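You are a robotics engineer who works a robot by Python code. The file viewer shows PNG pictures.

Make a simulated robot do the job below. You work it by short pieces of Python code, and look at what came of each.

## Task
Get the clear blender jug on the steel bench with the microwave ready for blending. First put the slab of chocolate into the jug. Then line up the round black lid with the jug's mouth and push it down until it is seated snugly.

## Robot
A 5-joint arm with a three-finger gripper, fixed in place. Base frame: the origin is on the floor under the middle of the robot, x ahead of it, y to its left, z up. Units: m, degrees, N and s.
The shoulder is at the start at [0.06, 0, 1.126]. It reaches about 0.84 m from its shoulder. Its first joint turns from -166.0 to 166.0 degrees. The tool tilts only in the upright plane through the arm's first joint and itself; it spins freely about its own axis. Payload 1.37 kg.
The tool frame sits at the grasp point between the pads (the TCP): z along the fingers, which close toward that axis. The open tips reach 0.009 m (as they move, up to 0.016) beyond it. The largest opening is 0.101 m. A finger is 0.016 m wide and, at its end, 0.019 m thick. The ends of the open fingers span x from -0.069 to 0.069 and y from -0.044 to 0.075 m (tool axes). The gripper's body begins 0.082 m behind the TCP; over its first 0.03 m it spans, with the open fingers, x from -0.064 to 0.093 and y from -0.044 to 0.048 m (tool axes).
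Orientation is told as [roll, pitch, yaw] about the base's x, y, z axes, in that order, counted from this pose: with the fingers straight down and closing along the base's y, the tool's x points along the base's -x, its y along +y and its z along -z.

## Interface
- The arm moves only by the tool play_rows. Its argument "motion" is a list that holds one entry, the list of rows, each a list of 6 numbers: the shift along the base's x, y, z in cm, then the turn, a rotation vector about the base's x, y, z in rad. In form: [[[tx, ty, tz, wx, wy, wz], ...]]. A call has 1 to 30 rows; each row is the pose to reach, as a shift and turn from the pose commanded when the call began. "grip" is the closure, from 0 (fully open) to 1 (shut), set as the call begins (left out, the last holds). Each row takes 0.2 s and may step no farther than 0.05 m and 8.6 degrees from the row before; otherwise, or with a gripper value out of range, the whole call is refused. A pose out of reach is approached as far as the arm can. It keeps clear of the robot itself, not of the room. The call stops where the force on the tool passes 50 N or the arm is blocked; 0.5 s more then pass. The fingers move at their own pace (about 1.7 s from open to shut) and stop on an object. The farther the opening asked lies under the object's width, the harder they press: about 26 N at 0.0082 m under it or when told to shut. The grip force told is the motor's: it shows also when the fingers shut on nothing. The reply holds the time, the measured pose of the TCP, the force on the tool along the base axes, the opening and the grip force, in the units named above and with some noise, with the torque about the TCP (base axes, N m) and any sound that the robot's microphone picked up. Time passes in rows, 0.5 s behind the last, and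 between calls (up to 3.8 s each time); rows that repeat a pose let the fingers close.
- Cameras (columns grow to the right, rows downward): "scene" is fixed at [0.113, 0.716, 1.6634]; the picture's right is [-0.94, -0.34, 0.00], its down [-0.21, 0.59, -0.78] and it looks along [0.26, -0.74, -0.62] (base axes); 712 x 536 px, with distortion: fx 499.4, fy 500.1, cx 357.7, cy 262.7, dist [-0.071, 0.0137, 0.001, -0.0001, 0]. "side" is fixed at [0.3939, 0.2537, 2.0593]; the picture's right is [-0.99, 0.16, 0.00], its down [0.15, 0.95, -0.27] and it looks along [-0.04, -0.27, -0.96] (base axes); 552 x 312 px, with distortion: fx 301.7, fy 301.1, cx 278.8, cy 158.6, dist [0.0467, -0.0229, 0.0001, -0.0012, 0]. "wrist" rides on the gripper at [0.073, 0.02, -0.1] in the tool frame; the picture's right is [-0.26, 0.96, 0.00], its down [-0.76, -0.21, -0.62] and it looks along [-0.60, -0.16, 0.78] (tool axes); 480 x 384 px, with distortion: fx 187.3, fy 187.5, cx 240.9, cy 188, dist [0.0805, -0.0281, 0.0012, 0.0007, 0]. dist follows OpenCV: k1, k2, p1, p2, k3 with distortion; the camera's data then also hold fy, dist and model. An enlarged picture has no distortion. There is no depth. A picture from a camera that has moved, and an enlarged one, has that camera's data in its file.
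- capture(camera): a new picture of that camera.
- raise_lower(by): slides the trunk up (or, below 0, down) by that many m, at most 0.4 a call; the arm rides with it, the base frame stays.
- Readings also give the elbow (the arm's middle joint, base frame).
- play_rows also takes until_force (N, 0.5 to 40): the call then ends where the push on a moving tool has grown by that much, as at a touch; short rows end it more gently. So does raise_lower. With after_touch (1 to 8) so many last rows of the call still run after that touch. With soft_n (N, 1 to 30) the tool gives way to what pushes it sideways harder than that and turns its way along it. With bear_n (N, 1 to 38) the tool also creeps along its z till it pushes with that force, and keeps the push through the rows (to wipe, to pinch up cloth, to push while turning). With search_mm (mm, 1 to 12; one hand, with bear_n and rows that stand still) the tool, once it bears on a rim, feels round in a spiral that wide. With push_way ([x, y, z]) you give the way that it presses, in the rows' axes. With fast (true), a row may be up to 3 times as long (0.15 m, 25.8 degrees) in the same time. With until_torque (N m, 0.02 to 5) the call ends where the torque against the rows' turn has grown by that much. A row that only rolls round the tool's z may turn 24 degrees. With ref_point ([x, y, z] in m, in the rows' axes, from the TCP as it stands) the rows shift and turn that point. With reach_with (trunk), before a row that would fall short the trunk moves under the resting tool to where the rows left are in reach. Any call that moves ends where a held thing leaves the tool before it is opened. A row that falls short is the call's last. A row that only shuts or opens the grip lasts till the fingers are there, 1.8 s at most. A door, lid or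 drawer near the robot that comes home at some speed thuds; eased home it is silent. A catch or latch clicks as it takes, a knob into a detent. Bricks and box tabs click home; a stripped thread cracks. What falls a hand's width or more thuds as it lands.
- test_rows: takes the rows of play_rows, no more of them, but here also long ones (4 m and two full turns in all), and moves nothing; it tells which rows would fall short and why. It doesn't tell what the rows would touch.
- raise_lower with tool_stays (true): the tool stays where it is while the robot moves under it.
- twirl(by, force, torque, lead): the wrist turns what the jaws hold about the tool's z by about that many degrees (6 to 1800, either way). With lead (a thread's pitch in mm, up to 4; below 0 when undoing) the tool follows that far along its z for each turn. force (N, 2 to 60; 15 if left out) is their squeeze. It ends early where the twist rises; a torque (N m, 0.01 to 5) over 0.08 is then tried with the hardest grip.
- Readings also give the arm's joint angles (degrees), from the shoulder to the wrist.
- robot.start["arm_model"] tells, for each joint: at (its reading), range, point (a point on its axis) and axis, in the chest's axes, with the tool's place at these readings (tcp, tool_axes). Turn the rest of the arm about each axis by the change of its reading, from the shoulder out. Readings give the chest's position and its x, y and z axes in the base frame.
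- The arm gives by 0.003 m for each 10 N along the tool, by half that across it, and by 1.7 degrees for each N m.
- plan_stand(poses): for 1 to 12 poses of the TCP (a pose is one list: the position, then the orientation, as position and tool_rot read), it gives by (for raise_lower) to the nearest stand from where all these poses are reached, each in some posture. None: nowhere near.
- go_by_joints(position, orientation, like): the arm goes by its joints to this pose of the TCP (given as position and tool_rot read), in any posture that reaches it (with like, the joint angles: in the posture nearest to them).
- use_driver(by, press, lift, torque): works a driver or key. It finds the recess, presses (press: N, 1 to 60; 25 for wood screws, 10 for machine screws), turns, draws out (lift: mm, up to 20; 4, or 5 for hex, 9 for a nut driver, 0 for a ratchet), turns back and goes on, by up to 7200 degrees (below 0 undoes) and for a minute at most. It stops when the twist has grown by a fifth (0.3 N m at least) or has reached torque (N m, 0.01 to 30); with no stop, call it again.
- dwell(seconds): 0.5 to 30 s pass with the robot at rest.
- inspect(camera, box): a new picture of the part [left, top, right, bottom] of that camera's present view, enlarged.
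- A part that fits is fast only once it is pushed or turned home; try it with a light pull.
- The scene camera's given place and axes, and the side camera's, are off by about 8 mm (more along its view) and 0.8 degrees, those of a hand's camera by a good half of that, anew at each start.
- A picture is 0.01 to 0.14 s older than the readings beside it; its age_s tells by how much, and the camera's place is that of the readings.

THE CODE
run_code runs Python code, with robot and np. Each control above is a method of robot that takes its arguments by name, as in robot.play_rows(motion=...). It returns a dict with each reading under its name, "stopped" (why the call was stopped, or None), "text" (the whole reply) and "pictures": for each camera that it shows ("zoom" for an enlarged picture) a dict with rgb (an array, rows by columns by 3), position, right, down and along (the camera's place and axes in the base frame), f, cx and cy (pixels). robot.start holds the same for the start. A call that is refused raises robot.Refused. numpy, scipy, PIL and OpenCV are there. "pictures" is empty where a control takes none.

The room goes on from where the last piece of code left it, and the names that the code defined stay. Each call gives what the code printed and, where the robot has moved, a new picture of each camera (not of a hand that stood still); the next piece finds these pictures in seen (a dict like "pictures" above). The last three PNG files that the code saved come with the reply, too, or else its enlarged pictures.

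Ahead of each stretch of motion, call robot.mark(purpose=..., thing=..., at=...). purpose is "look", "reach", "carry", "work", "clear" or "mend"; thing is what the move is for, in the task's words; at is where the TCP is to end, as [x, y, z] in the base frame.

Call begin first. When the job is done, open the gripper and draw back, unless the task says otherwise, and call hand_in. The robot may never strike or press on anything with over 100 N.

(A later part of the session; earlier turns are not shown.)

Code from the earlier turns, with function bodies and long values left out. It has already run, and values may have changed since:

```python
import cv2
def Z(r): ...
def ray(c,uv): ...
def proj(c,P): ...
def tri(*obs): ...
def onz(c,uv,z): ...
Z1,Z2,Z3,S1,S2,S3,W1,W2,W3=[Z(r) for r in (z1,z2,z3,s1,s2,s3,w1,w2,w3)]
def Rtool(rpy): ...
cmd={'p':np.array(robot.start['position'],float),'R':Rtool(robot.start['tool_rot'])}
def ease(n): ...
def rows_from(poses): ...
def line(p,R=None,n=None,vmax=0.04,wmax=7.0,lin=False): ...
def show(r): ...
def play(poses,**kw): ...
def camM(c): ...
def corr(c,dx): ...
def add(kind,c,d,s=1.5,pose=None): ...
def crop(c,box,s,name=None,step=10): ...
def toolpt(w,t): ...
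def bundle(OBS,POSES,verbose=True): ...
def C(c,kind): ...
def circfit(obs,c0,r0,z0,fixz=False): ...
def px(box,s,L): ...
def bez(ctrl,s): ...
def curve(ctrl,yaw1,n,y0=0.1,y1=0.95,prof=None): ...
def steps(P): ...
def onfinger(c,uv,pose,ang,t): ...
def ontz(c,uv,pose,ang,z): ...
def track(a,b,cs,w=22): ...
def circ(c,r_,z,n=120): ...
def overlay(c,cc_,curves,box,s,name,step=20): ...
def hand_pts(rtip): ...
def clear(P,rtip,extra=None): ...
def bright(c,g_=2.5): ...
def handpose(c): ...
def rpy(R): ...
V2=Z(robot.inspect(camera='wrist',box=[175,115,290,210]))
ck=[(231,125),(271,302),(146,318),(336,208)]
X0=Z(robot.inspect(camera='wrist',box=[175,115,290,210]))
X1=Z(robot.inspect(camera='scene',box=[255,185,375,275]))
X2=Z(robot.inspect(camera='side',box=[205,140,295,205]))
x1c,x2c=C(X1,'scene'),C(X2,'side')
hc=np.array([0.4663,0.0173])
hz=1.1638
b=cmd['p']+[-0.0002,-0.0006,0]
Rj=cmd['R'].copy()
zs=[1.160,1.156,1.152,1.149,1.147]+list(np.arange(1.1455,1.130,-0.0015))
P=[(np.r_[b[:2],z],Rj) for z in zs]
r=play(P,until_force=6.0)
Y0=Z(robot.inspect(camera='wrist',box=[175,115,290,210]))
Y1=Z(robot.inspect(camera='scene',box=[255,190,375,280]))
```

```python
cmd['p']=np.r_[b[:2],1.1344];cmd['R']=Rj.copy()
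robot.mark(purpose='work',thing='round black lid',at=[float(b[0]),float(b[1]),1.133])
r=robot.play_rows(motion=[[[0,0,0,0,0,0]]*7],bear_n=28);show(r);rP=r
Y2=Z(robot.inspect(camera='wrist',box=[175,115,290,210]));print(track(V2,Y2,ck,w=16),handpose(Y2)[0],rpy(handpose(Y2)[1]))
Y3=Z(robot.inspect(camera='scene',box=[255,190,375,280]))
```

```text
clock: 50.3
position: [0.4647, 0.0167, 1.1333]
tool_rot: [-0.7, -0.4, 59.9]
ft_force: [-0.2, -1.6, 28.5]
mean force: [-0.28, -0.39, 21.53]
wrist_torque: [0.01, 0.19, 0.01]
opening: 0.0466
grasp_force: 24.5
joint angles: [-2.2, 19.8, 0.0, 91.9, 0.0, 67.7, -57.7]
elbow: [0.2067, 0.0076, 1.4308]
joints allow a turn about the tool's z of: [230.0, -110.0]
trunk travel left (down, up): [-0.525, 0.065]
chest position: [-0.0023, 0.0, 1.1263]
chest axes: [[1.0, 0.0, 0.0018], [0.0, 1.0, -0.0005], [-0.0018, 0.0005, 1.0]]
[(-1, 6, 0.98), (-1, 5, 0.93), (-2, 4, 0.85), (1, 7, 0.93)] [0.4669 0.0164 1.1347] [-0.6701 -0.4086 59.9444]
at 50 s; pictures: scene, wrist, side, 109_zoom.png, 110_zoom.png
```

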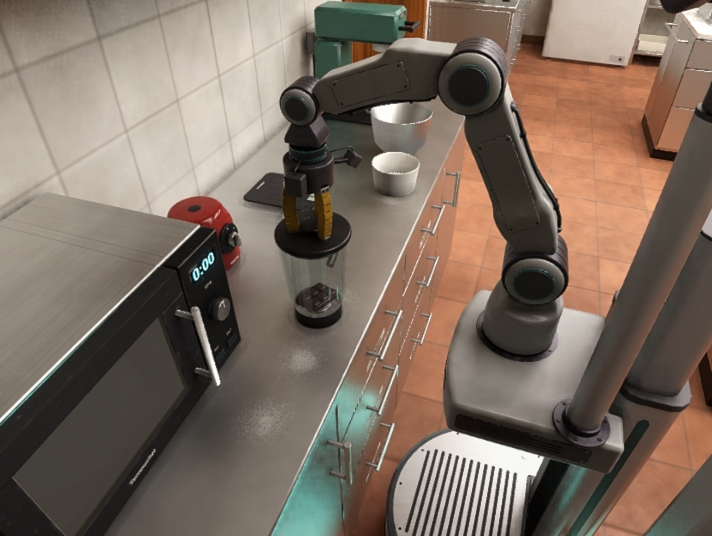

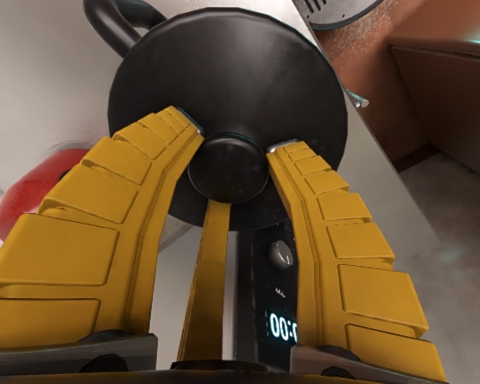

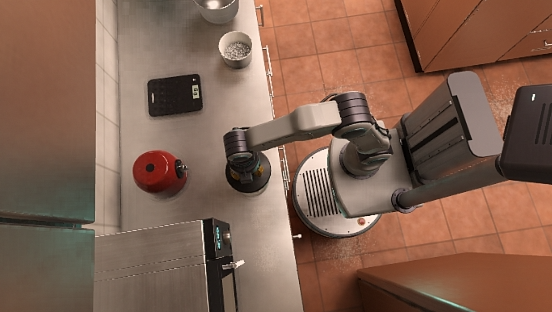

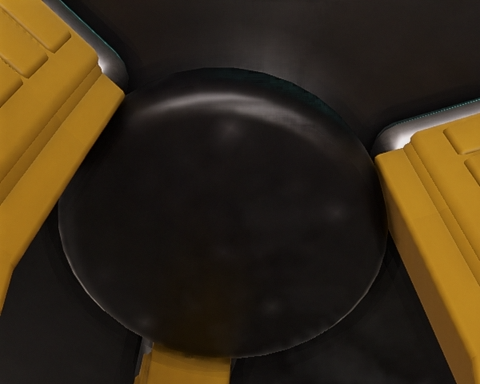

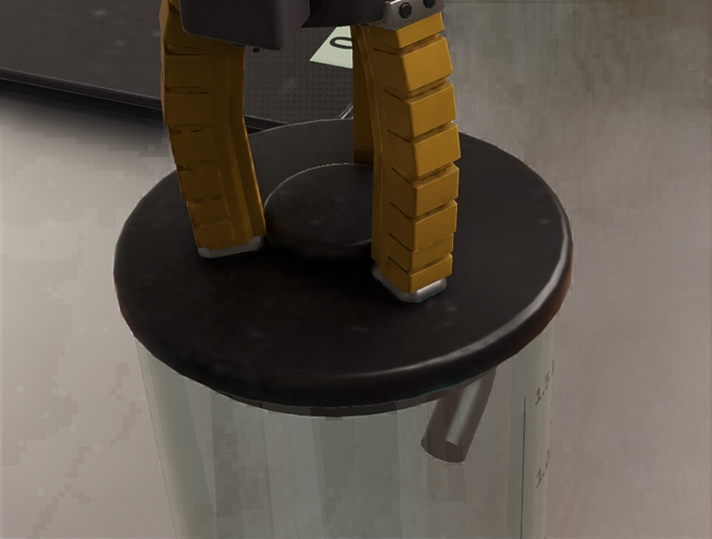

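```python
def sub(a,b_,box):
    l,t_,r_,bt=box
    A=cv2.cvtColor(a['rgb'],cv2.COLOR_RGB2GRAY).astype(np.float32)[t_:bt,l:r_];B=cv2.cvtColor(b_['rgb'],cv2.COLOR_RGB2GRAY).astype(np.float32)[t_:bt,l:r_]
    W=np.eye(2,3,dtype=np.float32);cv2.findTransformECC(A,B,W,cv2.MOTION_TRANSLATION,(3,100,1e-5),None,3);return W[:,2]
bx=[(105,200,170,350),(500,170,590,350),(230,370,410,430),(410,400,480,475)]
print([sub(Y1,Y3,x) for x in bx])
robot.mark(purpose='work',thing='round black lid',at=[float(b[0]),float(b[1]),1.135])
rows=[[0,0,z,0,0,0] for z in(0.2,0.45,0.7,0.85,0.95,0.95,0.95)]
r=robot.play_rows(motion=[rows]);show(r)
Y4=Z(robot.inspect(camera='scene',box=[255,190,375,280]));print([sub(Y3,Y4,x) for x in bx])
```

```text
[array([0.5111, 0.0652], dtype=float32), array([0.5021, 0.1141], dtype=float32), array([0.3944, 0.0485], dtype=float32), array([0.0205, 0.1004], dtype=float32)]
clock: 51.8
position: [0.4664, 0.016, 1.1342]
tool_rot: [-0.4, -0.1, 59.9]
ft_force: [-1.1, 0.0, 8.1]
mean force: [-1.05, 0.6, 8.16]
wrist_torque: [0.06, 0.01, -0.01]
opening: 0.0459
grasp_force: 15.6
joint angles: [-2.1, 19.7, 0.0, 91.7, 0.0, 68.2, -57.7]
elbow: [0.2067, 0.002, 1.4319]
joints allow a turn about the tool's z of: [230.0, -110.0]
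trunk travel left (down, up): [-0.525, 0.065]
chest position: [-0.0006, 0.0012, 1.1263]
chest axes: [[1.0, 0.0, 0.0007], [0.0, 1.0, -0.0008], [-0.0007, 0.0008, 1.0]]
[array([-0.0498, -0.1133], dtype=float32), array([-0.1085, -0.0725], dtype=float32), array([-0.1536, -0.1443], dtype=float32), array([-0.0015, -0.0574], dtype=float32)]
at 52 s; pictures: scene, wrist, side, 113_zoom.png
```

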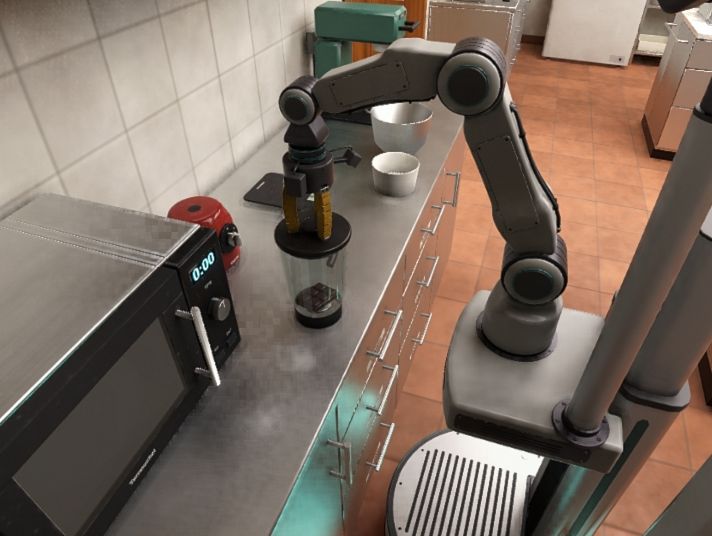

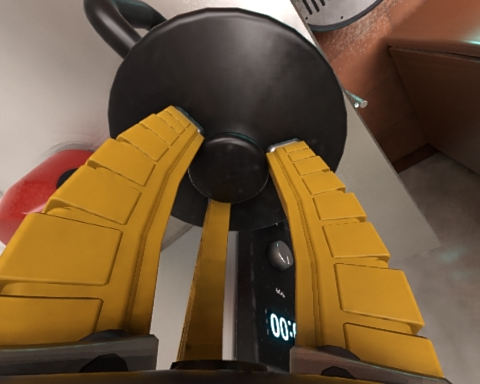

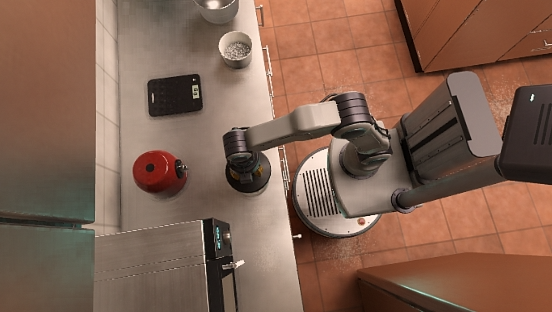

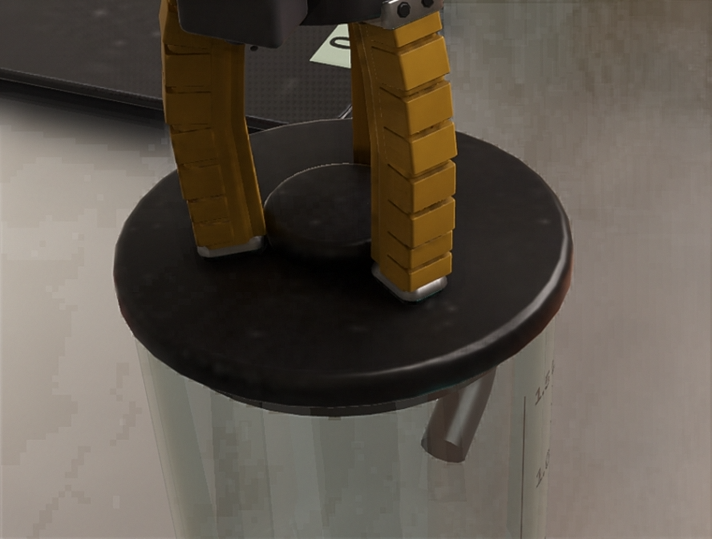

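```python
rows=[[0,0,z,0,0,0] for z in(0.2,0.4,0.58,0.58,0.58,0.58)]
r=robot.play_rows(motion=[rows]);show(r)
Y5=Z(robot.inspect(camera='scene',box=[255,190,375,280]));print([sub(Y3,Y5,x) for x in bx])
```

```text
clock: 53.1
position: [0.4649, 0.017, 1.1365]
tool_rot: [0.0, 0.0, 59.8]
ft_force: [0.1, 0.9, -1.7]
mean force: [0.14, -0.01, -0.93]
wrist_torque: [0.0, -0.01, 0.01]
opening: 0.0444
grasp_force: 15.2
joint angles: [-2.3, 19.7, 0.0, 91.3, 0.0, 69.0, -57.6]
elbow: [0.2083, 0.0055, 1.4303]
joints allow a turn about the tool's z of: [230.0, -110.0]
trunk travel left (down, up): [-0.525, 0.065]
chest position: [0.0002, 0.0006, 1.1264]
chest axes: [[1.0, 0.0, 0.0], [0.0, 1.0, -0.0007], [0.0, 0.0007, 1.0]]
[array([1.0195, 0.0783], dtype=float32), array([ 1.4214, -2.2239], dtype=float32), array([-0.2898, -1.0101], dtype=float32), array([-0.0399, -0.2972], dtype=float32)]
at 53 s; pictures: scene, wrist, side, 116_zoom.png
```

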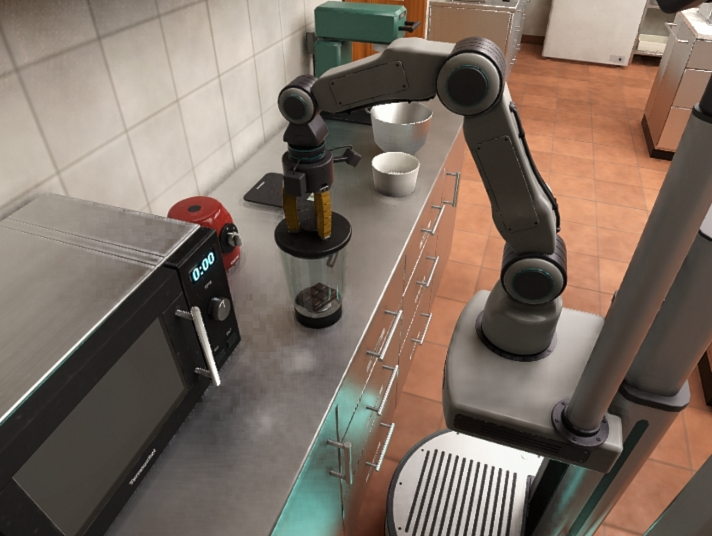

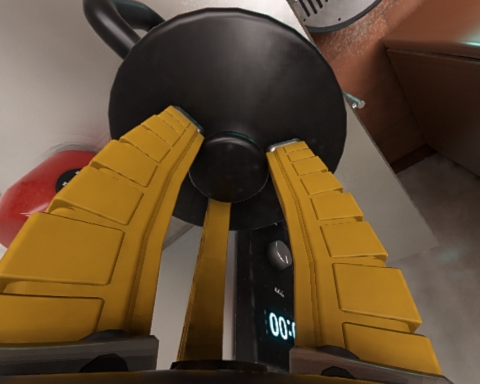

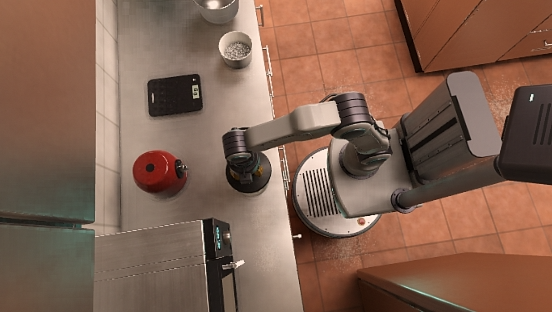

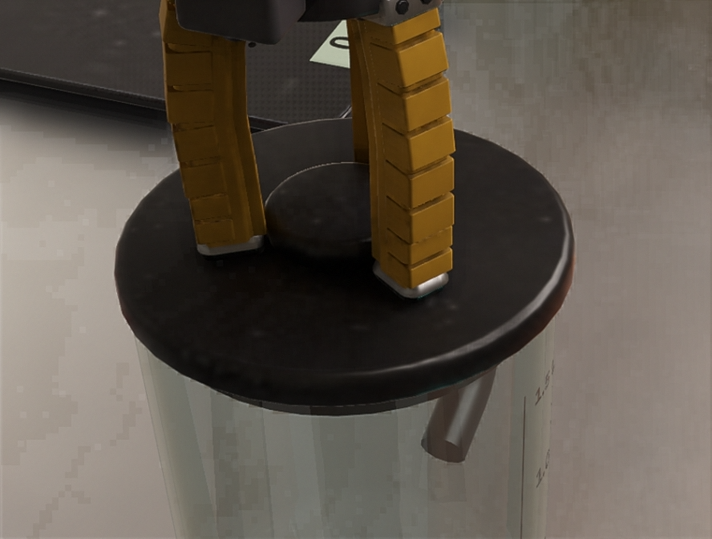

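```python
from scipy.ndimage import map_coordinates,gaussian_filter
def edges(c,Q,cc_,w=9):
    G=gaussian_filter(cv2.cvtColor(c['rgb'],cv2.COLOR_RGB2GRAY).astype(float),0.8);U=proj(cc_,Q);T=np.gradient(U,axis=0);T/=np.linalg.norm(T,axis=1)[:,None];Nn=np.c_[T[:,1],-T[:,0]]
    Nn*=np.sign(np.sum(Nn*(U-U.mean(0)),1))[:,None];s=np.arange(-w,w,0.1);out=[]
    for p,n in zip(U,Nn):
        v_=map_coordinates(G,[p[1]+s*n[1],p[0]+s*n[0]],order=3);g_=np.gradient(v_);out.append((s[g_.argmax()],g_.max()))
    return U,np.array(out)
yc=C(Y3,'scene');Q=circ((0.466,0.0166),0.0735,1.110,37)
E_={k:edges(c,Q,yc,14) for k,c in dict(Y1=Y1,Y3=Y3,Y5=Y5).items()}
for i in range(36):
    if E_['Y3'][1][i,1]>1: print(i*10,np.round(E_['Y3'][0][i]),np.round([E_['Y1'][1][i,0]-E_['Y3'][1][i,0],E_['Y5'][1][i,0]-E_['Y3'][1][i,0]],1))
overlay(bright(Y3,2),yc,[(circ((0.4661,0.0166),0.0685,1.1049),'yellow'),(circ((0.4661,0.0166),0.065,1.094),'cyan'),(circ((0.4661,0.0166),0.0735,1.1049),'red')],(100,230,590,450),3,'a.png')
crop(bright(X1,3),(90,230,580,400),3,'b.png',20)
```

```text
0 [136. 211.] [ 0.4 -1.1]
10 [122. 233.] [ 0.6 -1.1]
20 [113. 255.] [ 0.7 -0.9]
30 [112. 279.] [ 0.6 -1. ]
40 [118. 301.] [ 0.5 -1. ]
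50 [130. 323.] [ 0.4 -0.9]
60 [150. 343.] [ 0.3 -0.8]
70 [176. 361.] [ 0.2 -0.6]
80 [207. 375.] [ 0.2 -0.7]
90 [244. 386.] [ 0. -1.]
100 [283. 392.] [ 0.  -1.1]
110 [325. 394.] [ 0.  -1.3]
120 [367. 391.] [ 0.  -1.5]
130 [408. 384.] [-0.2 -1.2]
140 [447. 373.] [-0.3 -1. ]
150 [482. 358.] [-0.1 -1. ]
160 [512. 340.] [-0.3 -0.6]
170 [536. 320.] [-0.4 -0.1]
180 [554. 298.] [-0.5  0.5]
190 [564. 275.] [-0.4  0.4]
200 [568. 252.] [-0.4  1.3]
210 [565. 229.] [-0.5  2. ]
220 [555. 208.] [-0.4  2.3]
230 [539. 188.] [-0.4  2.6]
240 [517. 170.] [-0.3  2.4]
250 [491. 156.] [-0.4  2.2]
260 [461. 144.] [-0.1  2. ]
270 [427. 136.] [8.6 8.6]
300 [317. 131.] [0.1 0.4]
310 [280. 137.] [0.1 0.1]
350 [157. 191.] [ 0.3 -1. ]
at 53 s; pictures: a.png, b.png
```

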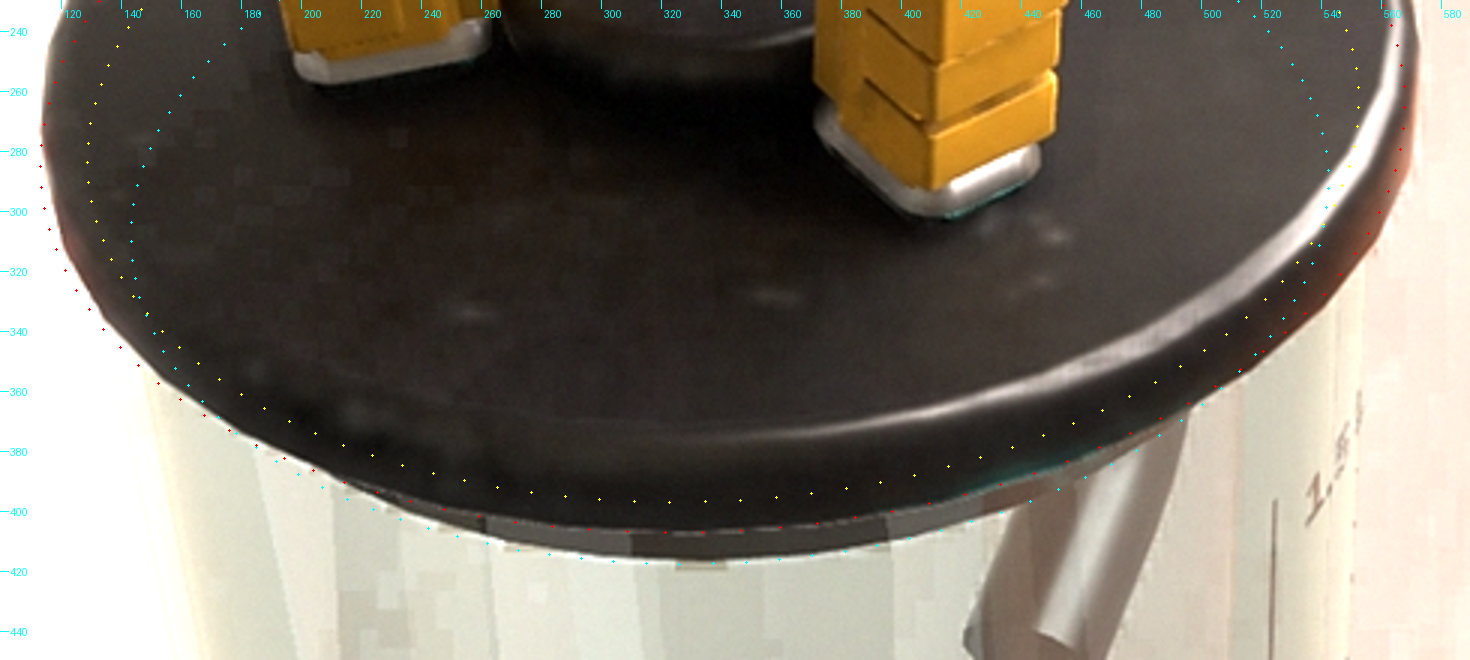

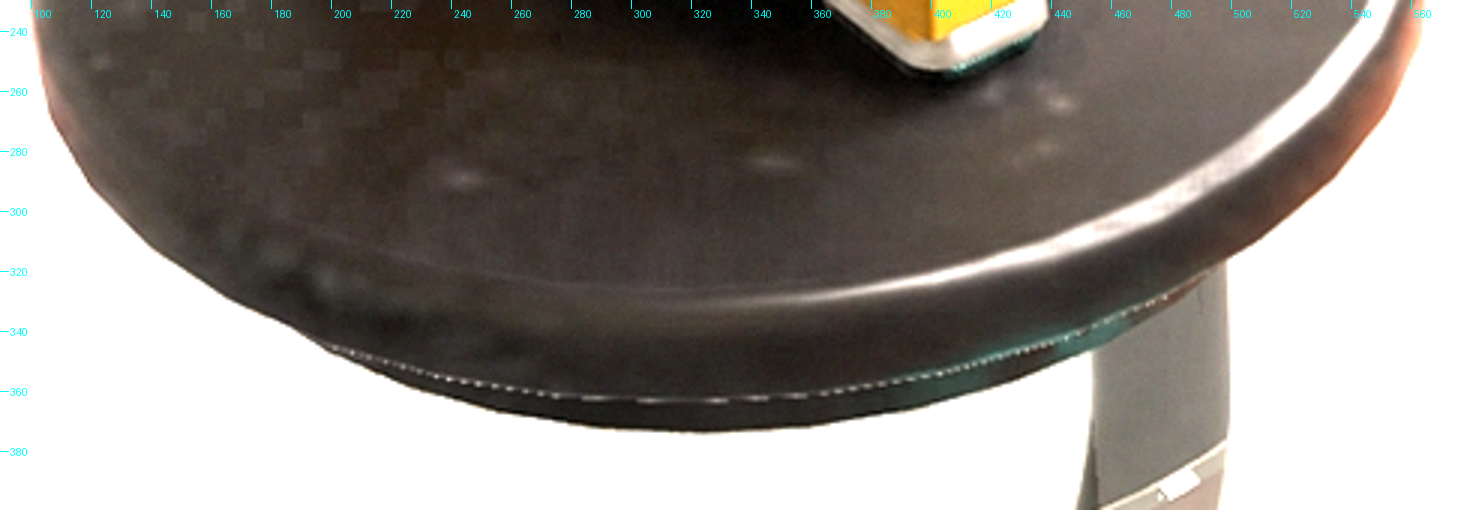

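```python
robot.mark(purpose='work',thing='round black lid',at=[0.4665,0.0168,1.133])
rows=[[0.08,0.025,0,0,0,0]]*13
r=robot.play_rows(motion=[rows],bear_n=38);show(r)
Y6=Z(robot.inspect(camera='scene',box=[255,190,375,280]))
def cmp(a,b_):
    ea,eb=edges(a,Q,yc,14)[1],edges(b_,Q,yc,14)[1]
    print([(i*10,round(float(eb[i,0]-ea[i,0]),1)) for i in(0,3,6,9,11,13,15,17,19,21,23,25,30)])
cmp(Y3,Y6);print(sub(Y3,Y6,bx[3]))
```

```text
clock: 55.9
position: [0.4652, 0.0165, 1.1318]
tool_rot: [-0.6, -0.2, 59.8]
ft_force: [-2.2, 0.1, 36.3]
mean force: [-1.72, 0.06, 33.65]
wrist_torque: [-0.01, 0.25, 0.02]
opening: 0.0474
grasp_force: 17.7
joint angles: [-2.3, 20.1, 0.0, 91.5, 0.0, 68.0, -57.6]
elbow: [0.2108, 0.0062, 1.4327]
joints allow a turn about the tool's z of: [230.0, -110.0]
trunk travel left (down, up): [-0.525, 0.065]
chest position: [-0.0024, 0.0012, 1.1253]
chest axes: [[1.0, 0.0, 0.0025], [0.0, 1.0, -0.0007], [-0.0025, 0.0007, 1.0]]
[(0, -0.1), (30, 1.0), (60, 1.9), (90, 1.8), (110, 1.4), (130, 0.5), (150, 1.0), (170, 0.5), (190, 0.1), (210, -0.9), (230, -1.5), (250, -1.7), (300, -1.2)]
[-0.0743  0.4948]
at 56 s; pictures: scene, wrist, side, 119_zoom.png
```

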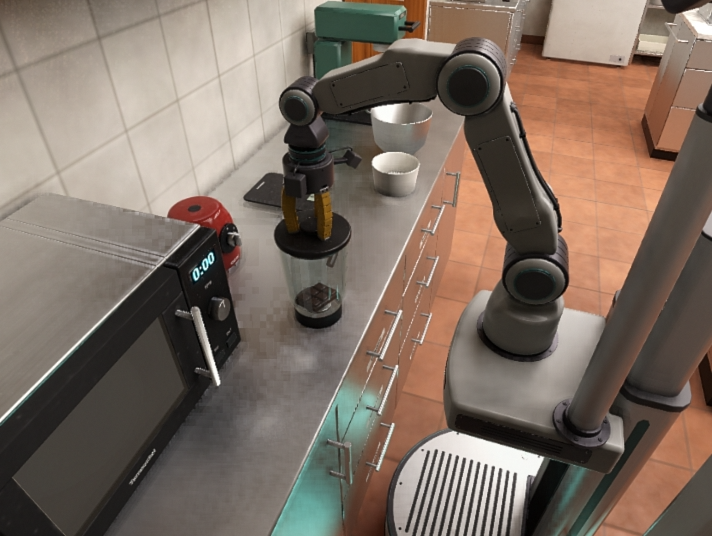

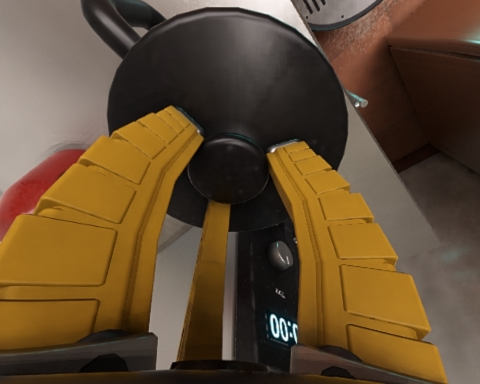

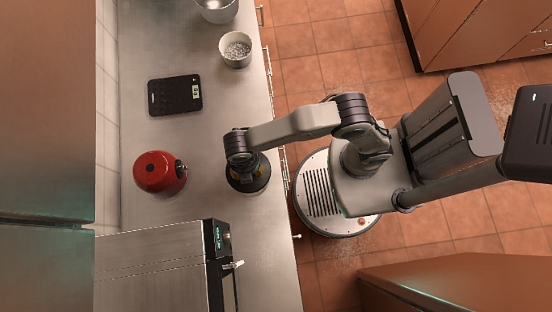

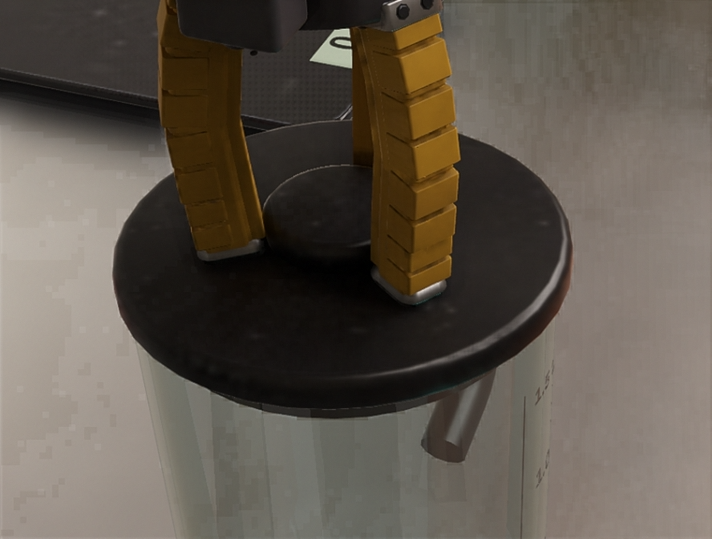

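```python
rows=[[0,0,z,0,0,0] for z in(0.3,0.75,1.2,1.55,1.8,1.98,1.98,1.98,1.98)]
r=robot.play_rows(motion=[rows]);show(r)
Y7=Z(robot.inspect(camera='scene',box=[255,190,375,280]))
cmp(Y3,Y7);cmp(Y6,Y7);print(sub(Y3,Y7,bx[3]))
Y7w=Z(robot.inspect(camera='wrist',box=[175,115,290,210]));print(track(V2,Y7w,ck,w=16),handpose(Y7w)[0])
```

```text
clock: 57.8
position: [0.4661, 0.0166, 1.1347]
tool_rot: [-0.1, 0.1, 59.8]
ft_force: [-0.2, 0.5, -0.2]
mean force: [0.04, 0.41, -0.68]
wrist_torque: [0.01, 0.03, -0.01]
opening: 0.0443
grasp_force: 15.6
joint angles: [-2.2, 19.9, 0.0, 91.1, 0.0, 69.0, -57.6]
elbow: [0.2084, 0.0082, 1.4329]
joints allow a turn about the tool's z of: [230.0, -110.0]
trunk travel left (down, up): [-0.525, 0.065]
chest position: [0.0004, 0.0008, 1.125]
chest axes: [[1.0, 0.0, 0.0], [0.0, 1.0, -0.0007], [0.0, 0.0007, 1.0]]
[(0, 3.4), (30, 1.9), (60, -0.1), (90, 2.8), (110, -3.1), (130, -3.7), (150, -4.0), (170, -3.4), (190, -2.8), (210, -1.3), (230, 0.4), (250, 1.6), (300, 3.0)]
[(0, 3.5), (30, 0.9), (60, -2.0), (90, 1.0), (110, -4.5), (130, -4.2), (150, -5.0), (170, -3.9), (190, -2.9), (210, -0.4), (230, 1.9), (250, 3.3), (300, 4.2)]
[-0.145  -0.4961]
[(-1, 2, 0.98), (0, 2, 0.9), (-2, 1, 0.86), (1, 3, 0.94)] [0.4658 0.0178 1.1357]
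at 58 s; pictures: scene, wrist, side, 122_zoom.png, 123_zoom.png
```

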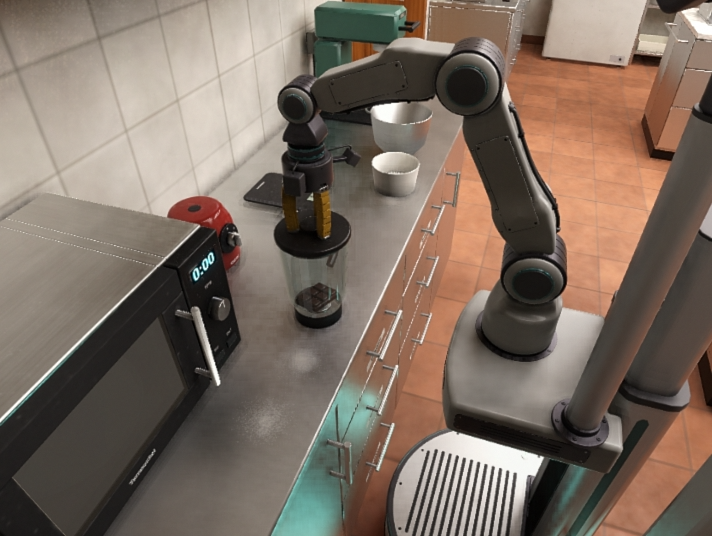

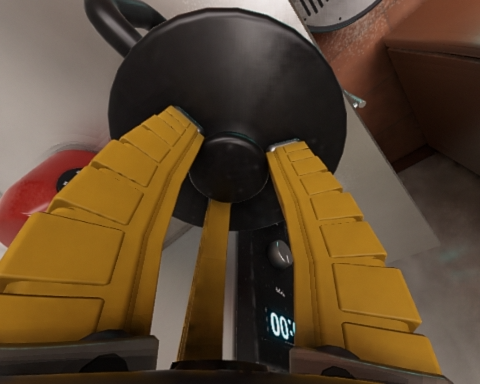

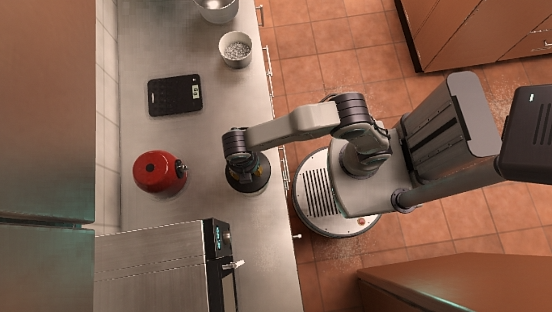

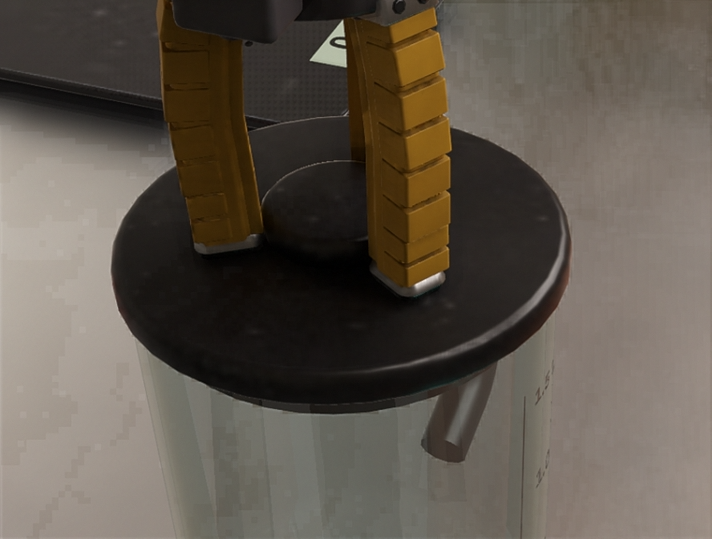

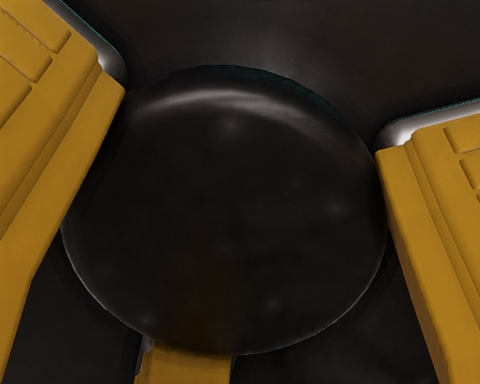

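```python
robot.mark(purpose='work',thing='round black lid',at=[0.466,0.0168,1.133])
r=robot.play_rows(motion=[[[0,0,0,0,0,0]]*9],bear_n=35);show(r);fz=r['ft_force'][2]
Y8=Z(robot.inspect(camera='scene',box=[255,190,375,280]));cmp(Y6,Y8)
up=max(0.0,(fz-5)/2.15/10)
rows=[[0,0,float(up*s),0,0,0] for s in(0.2,0.55,0.85,1.0)]
r=robot.play_rows(motion=[rows]);show(r)
Y9=Z(robot.inspect(camera='scene',box=[255,190,375,280]));cmp(Y6,Y9);cmp(Y3,Y9)
```

```text
clock: 59.8
position: [0.4664, 0.0165, 1.1325]
tool_rot: [-0.5, -0.3, 59.7]
ft_force: [-1.2, 0.7, 34.3]
mean force: [-0.81, 0.27, 27.3]
wrist_torque: [0.04, 0.28, 0.0]
opening: 0.0465
grasp_force: 18.0
joint angles: [-2.2, 20.1, 0.0, 91.5, 0.0, 67.9, -57.6]
elbow: [0.2067, 0.0062, 1.4325]
joints allow a turn about the tool's z of: [230.0, -110.0]
trunk travel left (down, up): [-0.525, 0.065]
chest position: [-0.0025, 0.0004, 1.1262]
chest axes: [[1.0, 0.0, 0.0023], [0.0, 1.0, -0.0007], [-0.0023, 0.0007, 1.0]]
[(0, 1.8), (30, 1.3), (60, 0.4), (90, -0.5), (110, -0.5), (130, -0.5), (150, -1.5), (170, -1.9), (190, -2.0), (210, -1.4), (230, -0.9), (250, -0.1), (300, 1.0)]
clock: 61.3
position: [0.4657, 0.0165, 1.1338]
tool_rot: [-0.1, 0.0, 59.7]
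ft_force: [0.5, -1.0, 3.3]
wrist_torque: [0.02, -0.09, -0.02]
opening: 0.0448
grasp_force: 15.9
joint angles: [-2.3, 20.0, 0.0, 91.3, 0.0, 68.7, -57.4]
elbow: [0.2077, 0.0062, 1.4319]
joints allow a turn about the tool's z of: [230.0, -110.0]
trunk travel left (down, up): [-0.525, 0.065]
chest position: [-0.0005, 0.0001, 1.1261]
chest axes: [[1.0, 0.0, 0.0003], [0.0, 1.0, -0.0005], [-0.0003, 0.0005, 1.0]]
[(0, 1.4), (30, 1.7), (60, 0.9), (90, 0.2), (110, 0.0), (130, 0.0), (150, -0.9), (170, -1.5), (190, -1.6), (210, -1.4), (230, -1.0), (250, -0.5), (300, 0.4)]
[(0, 1.3), (30, 2.7), (60, 2.8), (90, 2.0), (110, 1.4), (130, 0.5), (150, 0.1), (170, -1.0), (190, -1.5), (210, -2.3), (230, -2.5), (250, -2.2), (300, -0.8)]
at 61 s; pictures: scene, wrist, side, 126_zoom.png, 128_zoom.png
```

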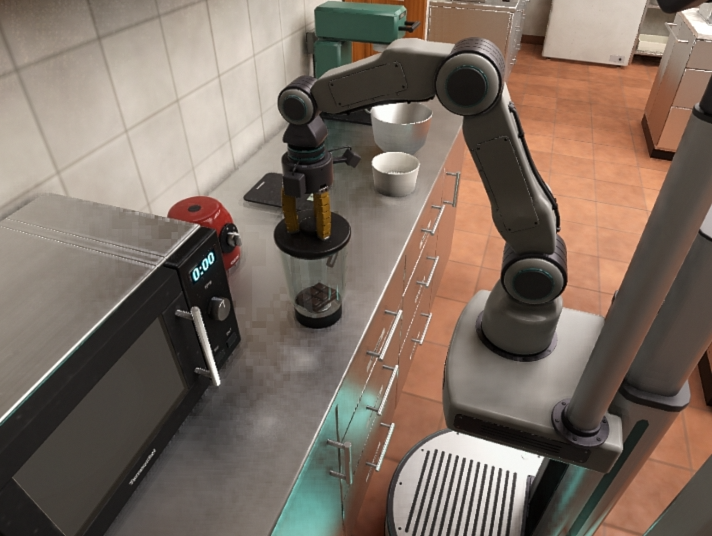

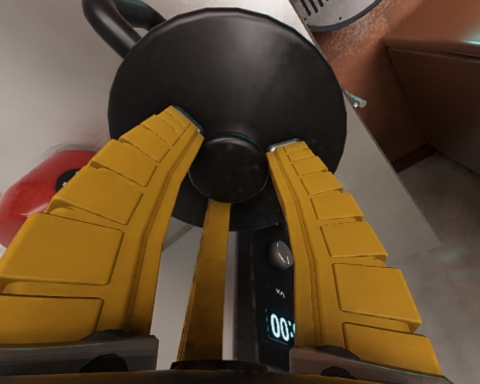

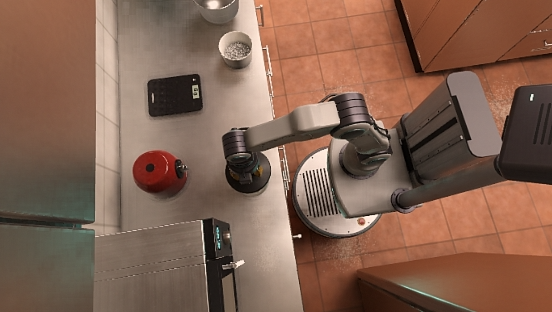

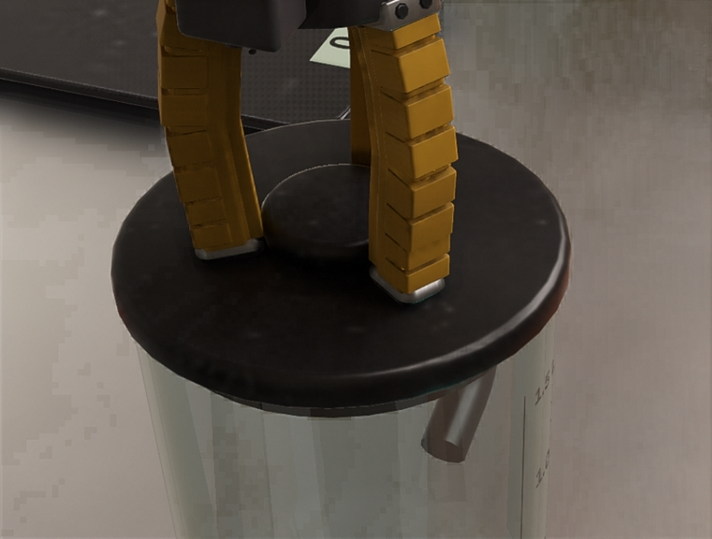

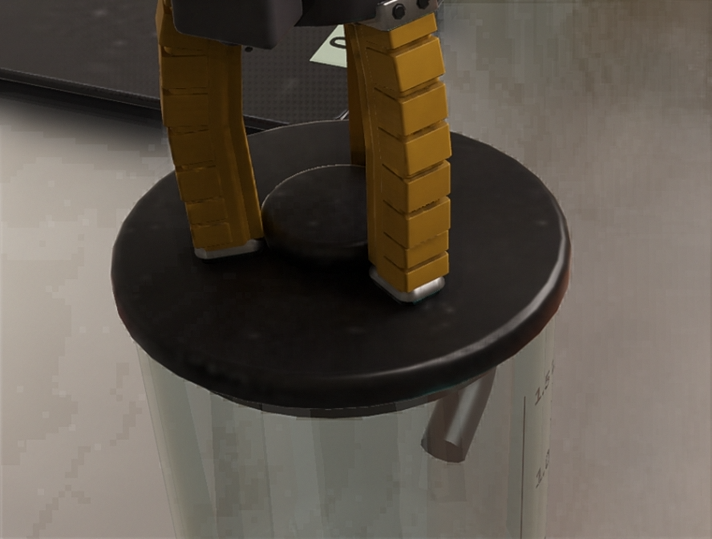

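```python
cmd['p']=np.array([0.4662,0.0166,1.1325]);cmd['R']=Rj.copy()
p0=cmd['p'].copy();goal=np.array([0.40,0.012,1.27])
P=[(p0,Rj),(p0+[0,0,0.0005],Rj),(p0+[0,0,0.0012],Rj)]
cmd['p']=P[-1][0].copy();P+=curve([cmd['p'],p0+[0,0,0.09],goal],60,10);cmd['p']=p0
robot.mark(purpose='clear',thing='round black lid',at=[float(x) for x in goal])
r=play(P,grip=0.0)
Z9=Z(robot.inspect(camera='scene',box=[255,190,375,280]));cmp(Y9,Z9)
ZA=Z(robot.inspect(camera='scene',box=[250,190,380,340]))
ZB=Z(robot.inspect(camera='side',box=[215,130,290,210]))
```

```text
clock: 65.7
position: [0.3986, 0.012, 1.2686]
tool_rot: [-0.2, -0.1, 59.6]
ft_force: [-0.8, 0.4, 0.0]
wrist_torque: [0.0, -0.01, 0.01]
opening: 0.0981
grasp_force: 0.1
joint angles: [-1.8, 7.2, 0.0, 80.3, 0.0, 92.3, -57.9]
elbow: [0.1341, 0.0013, 1.4581]
joints allow a turn about the tool's z of: [230.0, -110.0]
trunk travel left (down, up): [-0.525, 0.065]
chest position: [-0.0006, 0.0003, 1.1261]
chest axes: [[1.0, 0.0, 0.0004], [0.0, 1.0, -0.0007], [-0.0004, 0.0007, 1.0]]
[(0, 0.7), (30, 1.7), (60, 2.2), (90, 0.8), (110, 0.0), (130, 0.0), (150, 0.2), (170, -0.3), (190, -0.8), (210, -1.6), (230, -1.8), (250, -1.8), (300, -1.0)]
at 66 s; pictures: scene, wrist, side, 131_zoom.png, 132_zoom.png, 133_zoom.png
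```

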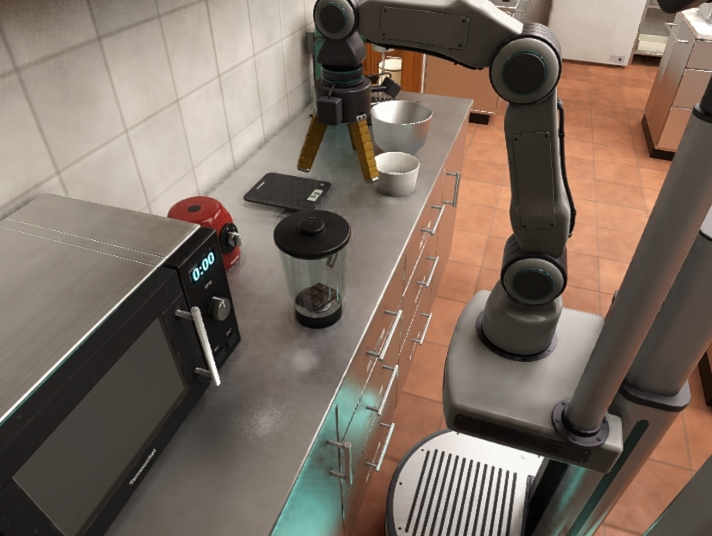

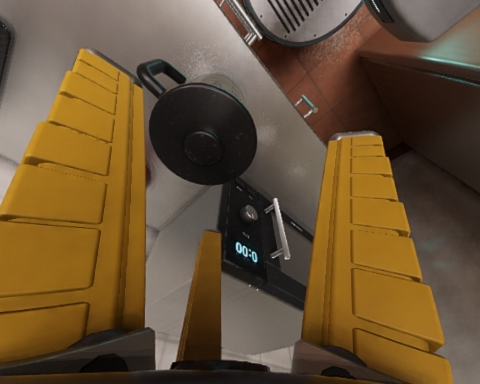

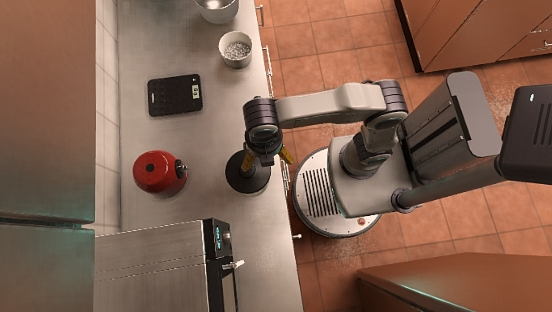

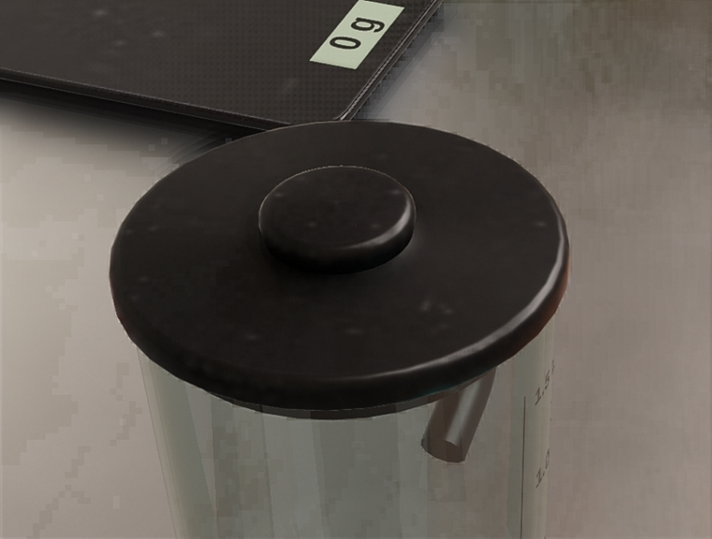

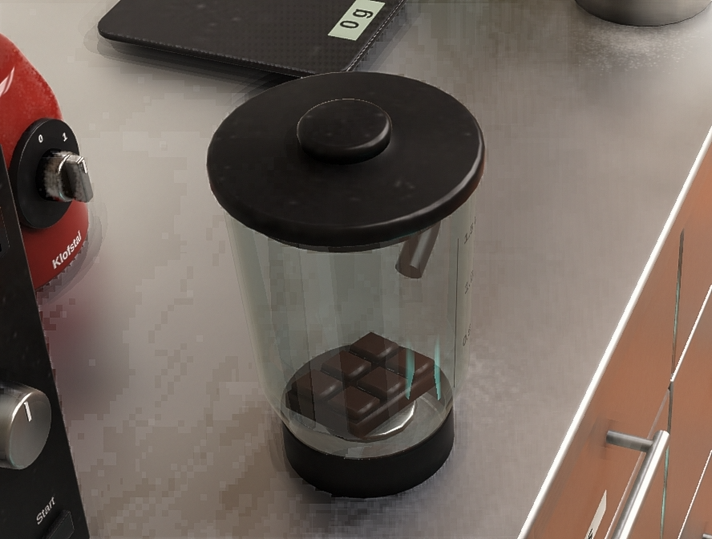

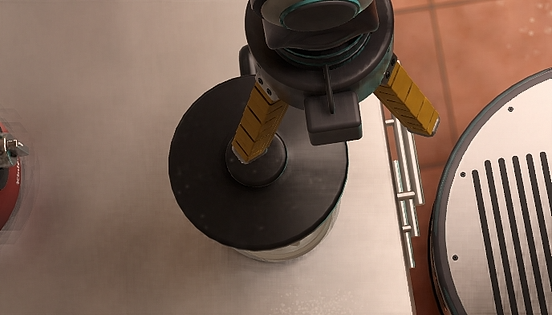

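```python
zbc,z9c=C(ZB,'side'),C(Z9,'scene')
# lid outline: lower flange edge at the front, upper edge at the back
def outline(c,cc_,z,a0,a1,r_=0.0737):
    a=np.radians(np.arange(a0,a1,5.));Q_=np.c_[0.4661+r_*np.cos(a),0.0166+r_*np.sin(a),np.full(len(a),z)]
    U,e=edges(c,Q_,cc_,7)
    T=np.gradient(U,axis=0);T/=np.linalg.norm(T,axis=1)[:,None];Nn=np.c_[T[:,1],-T[:,0]];Nn*=np.sign(np.sum(Nn*(U-proj(cc_,[[0.4661,0.0166,z]])),1))[:,None]
    return [tuple(x) for x in U+Nn*e[:,:1]]
L=outline(ZB,zbc,1.109,-40,200)
print('side',circfit([(zbc,L)],(0.466,0.017),0.073,1.109,True))
print('jug foot shift px',sub(Z1,ZA,(275,440,460,505)),'handle',sub(Z1,ZA,(390,245,440,285)))
overlay(bright(Z9,1.8),z9c,[(circ((0.4661,0.0166),0.0737,1.1049),'red'),(circ((0.4661,0.0166),0.0737,1.1125),'yellow')],(90,100,590,440),3,'a.png')
```

```text
side (array([0.466 , 0.0173, 0.0745, 1.109 ]), 0.001216551337764467)
jug foot shift px [0.4534 1.4354] handle [0.1249 1.0196]
at 66 s; pictures: a.png
```

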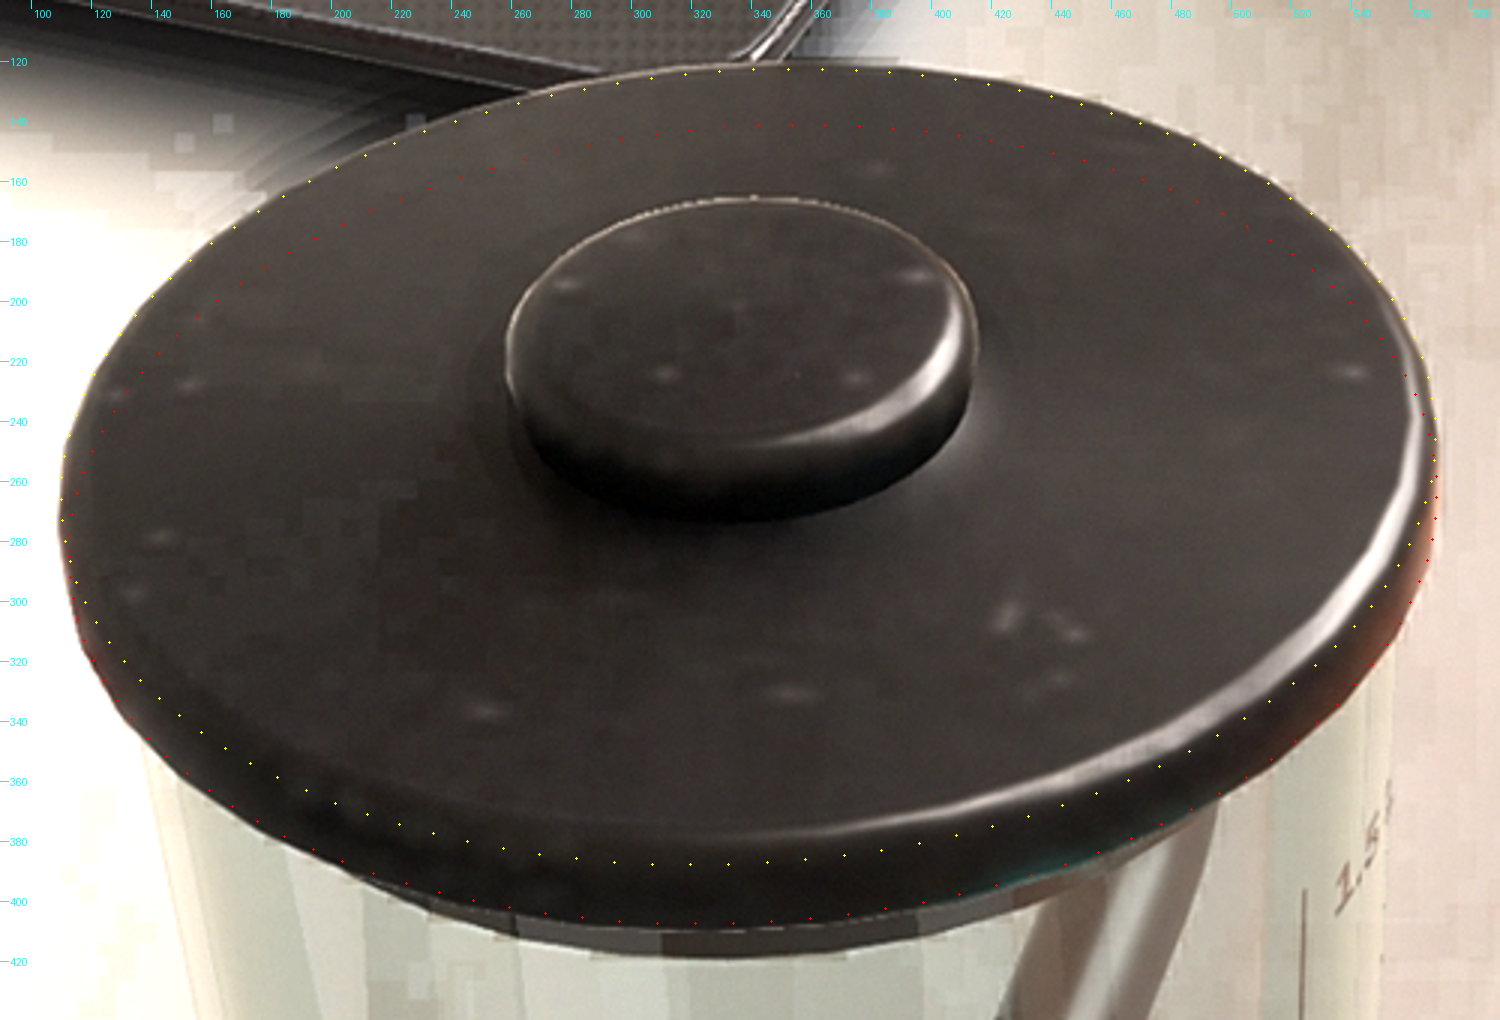

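Request:
hand_in()

```text
Handed in.
```

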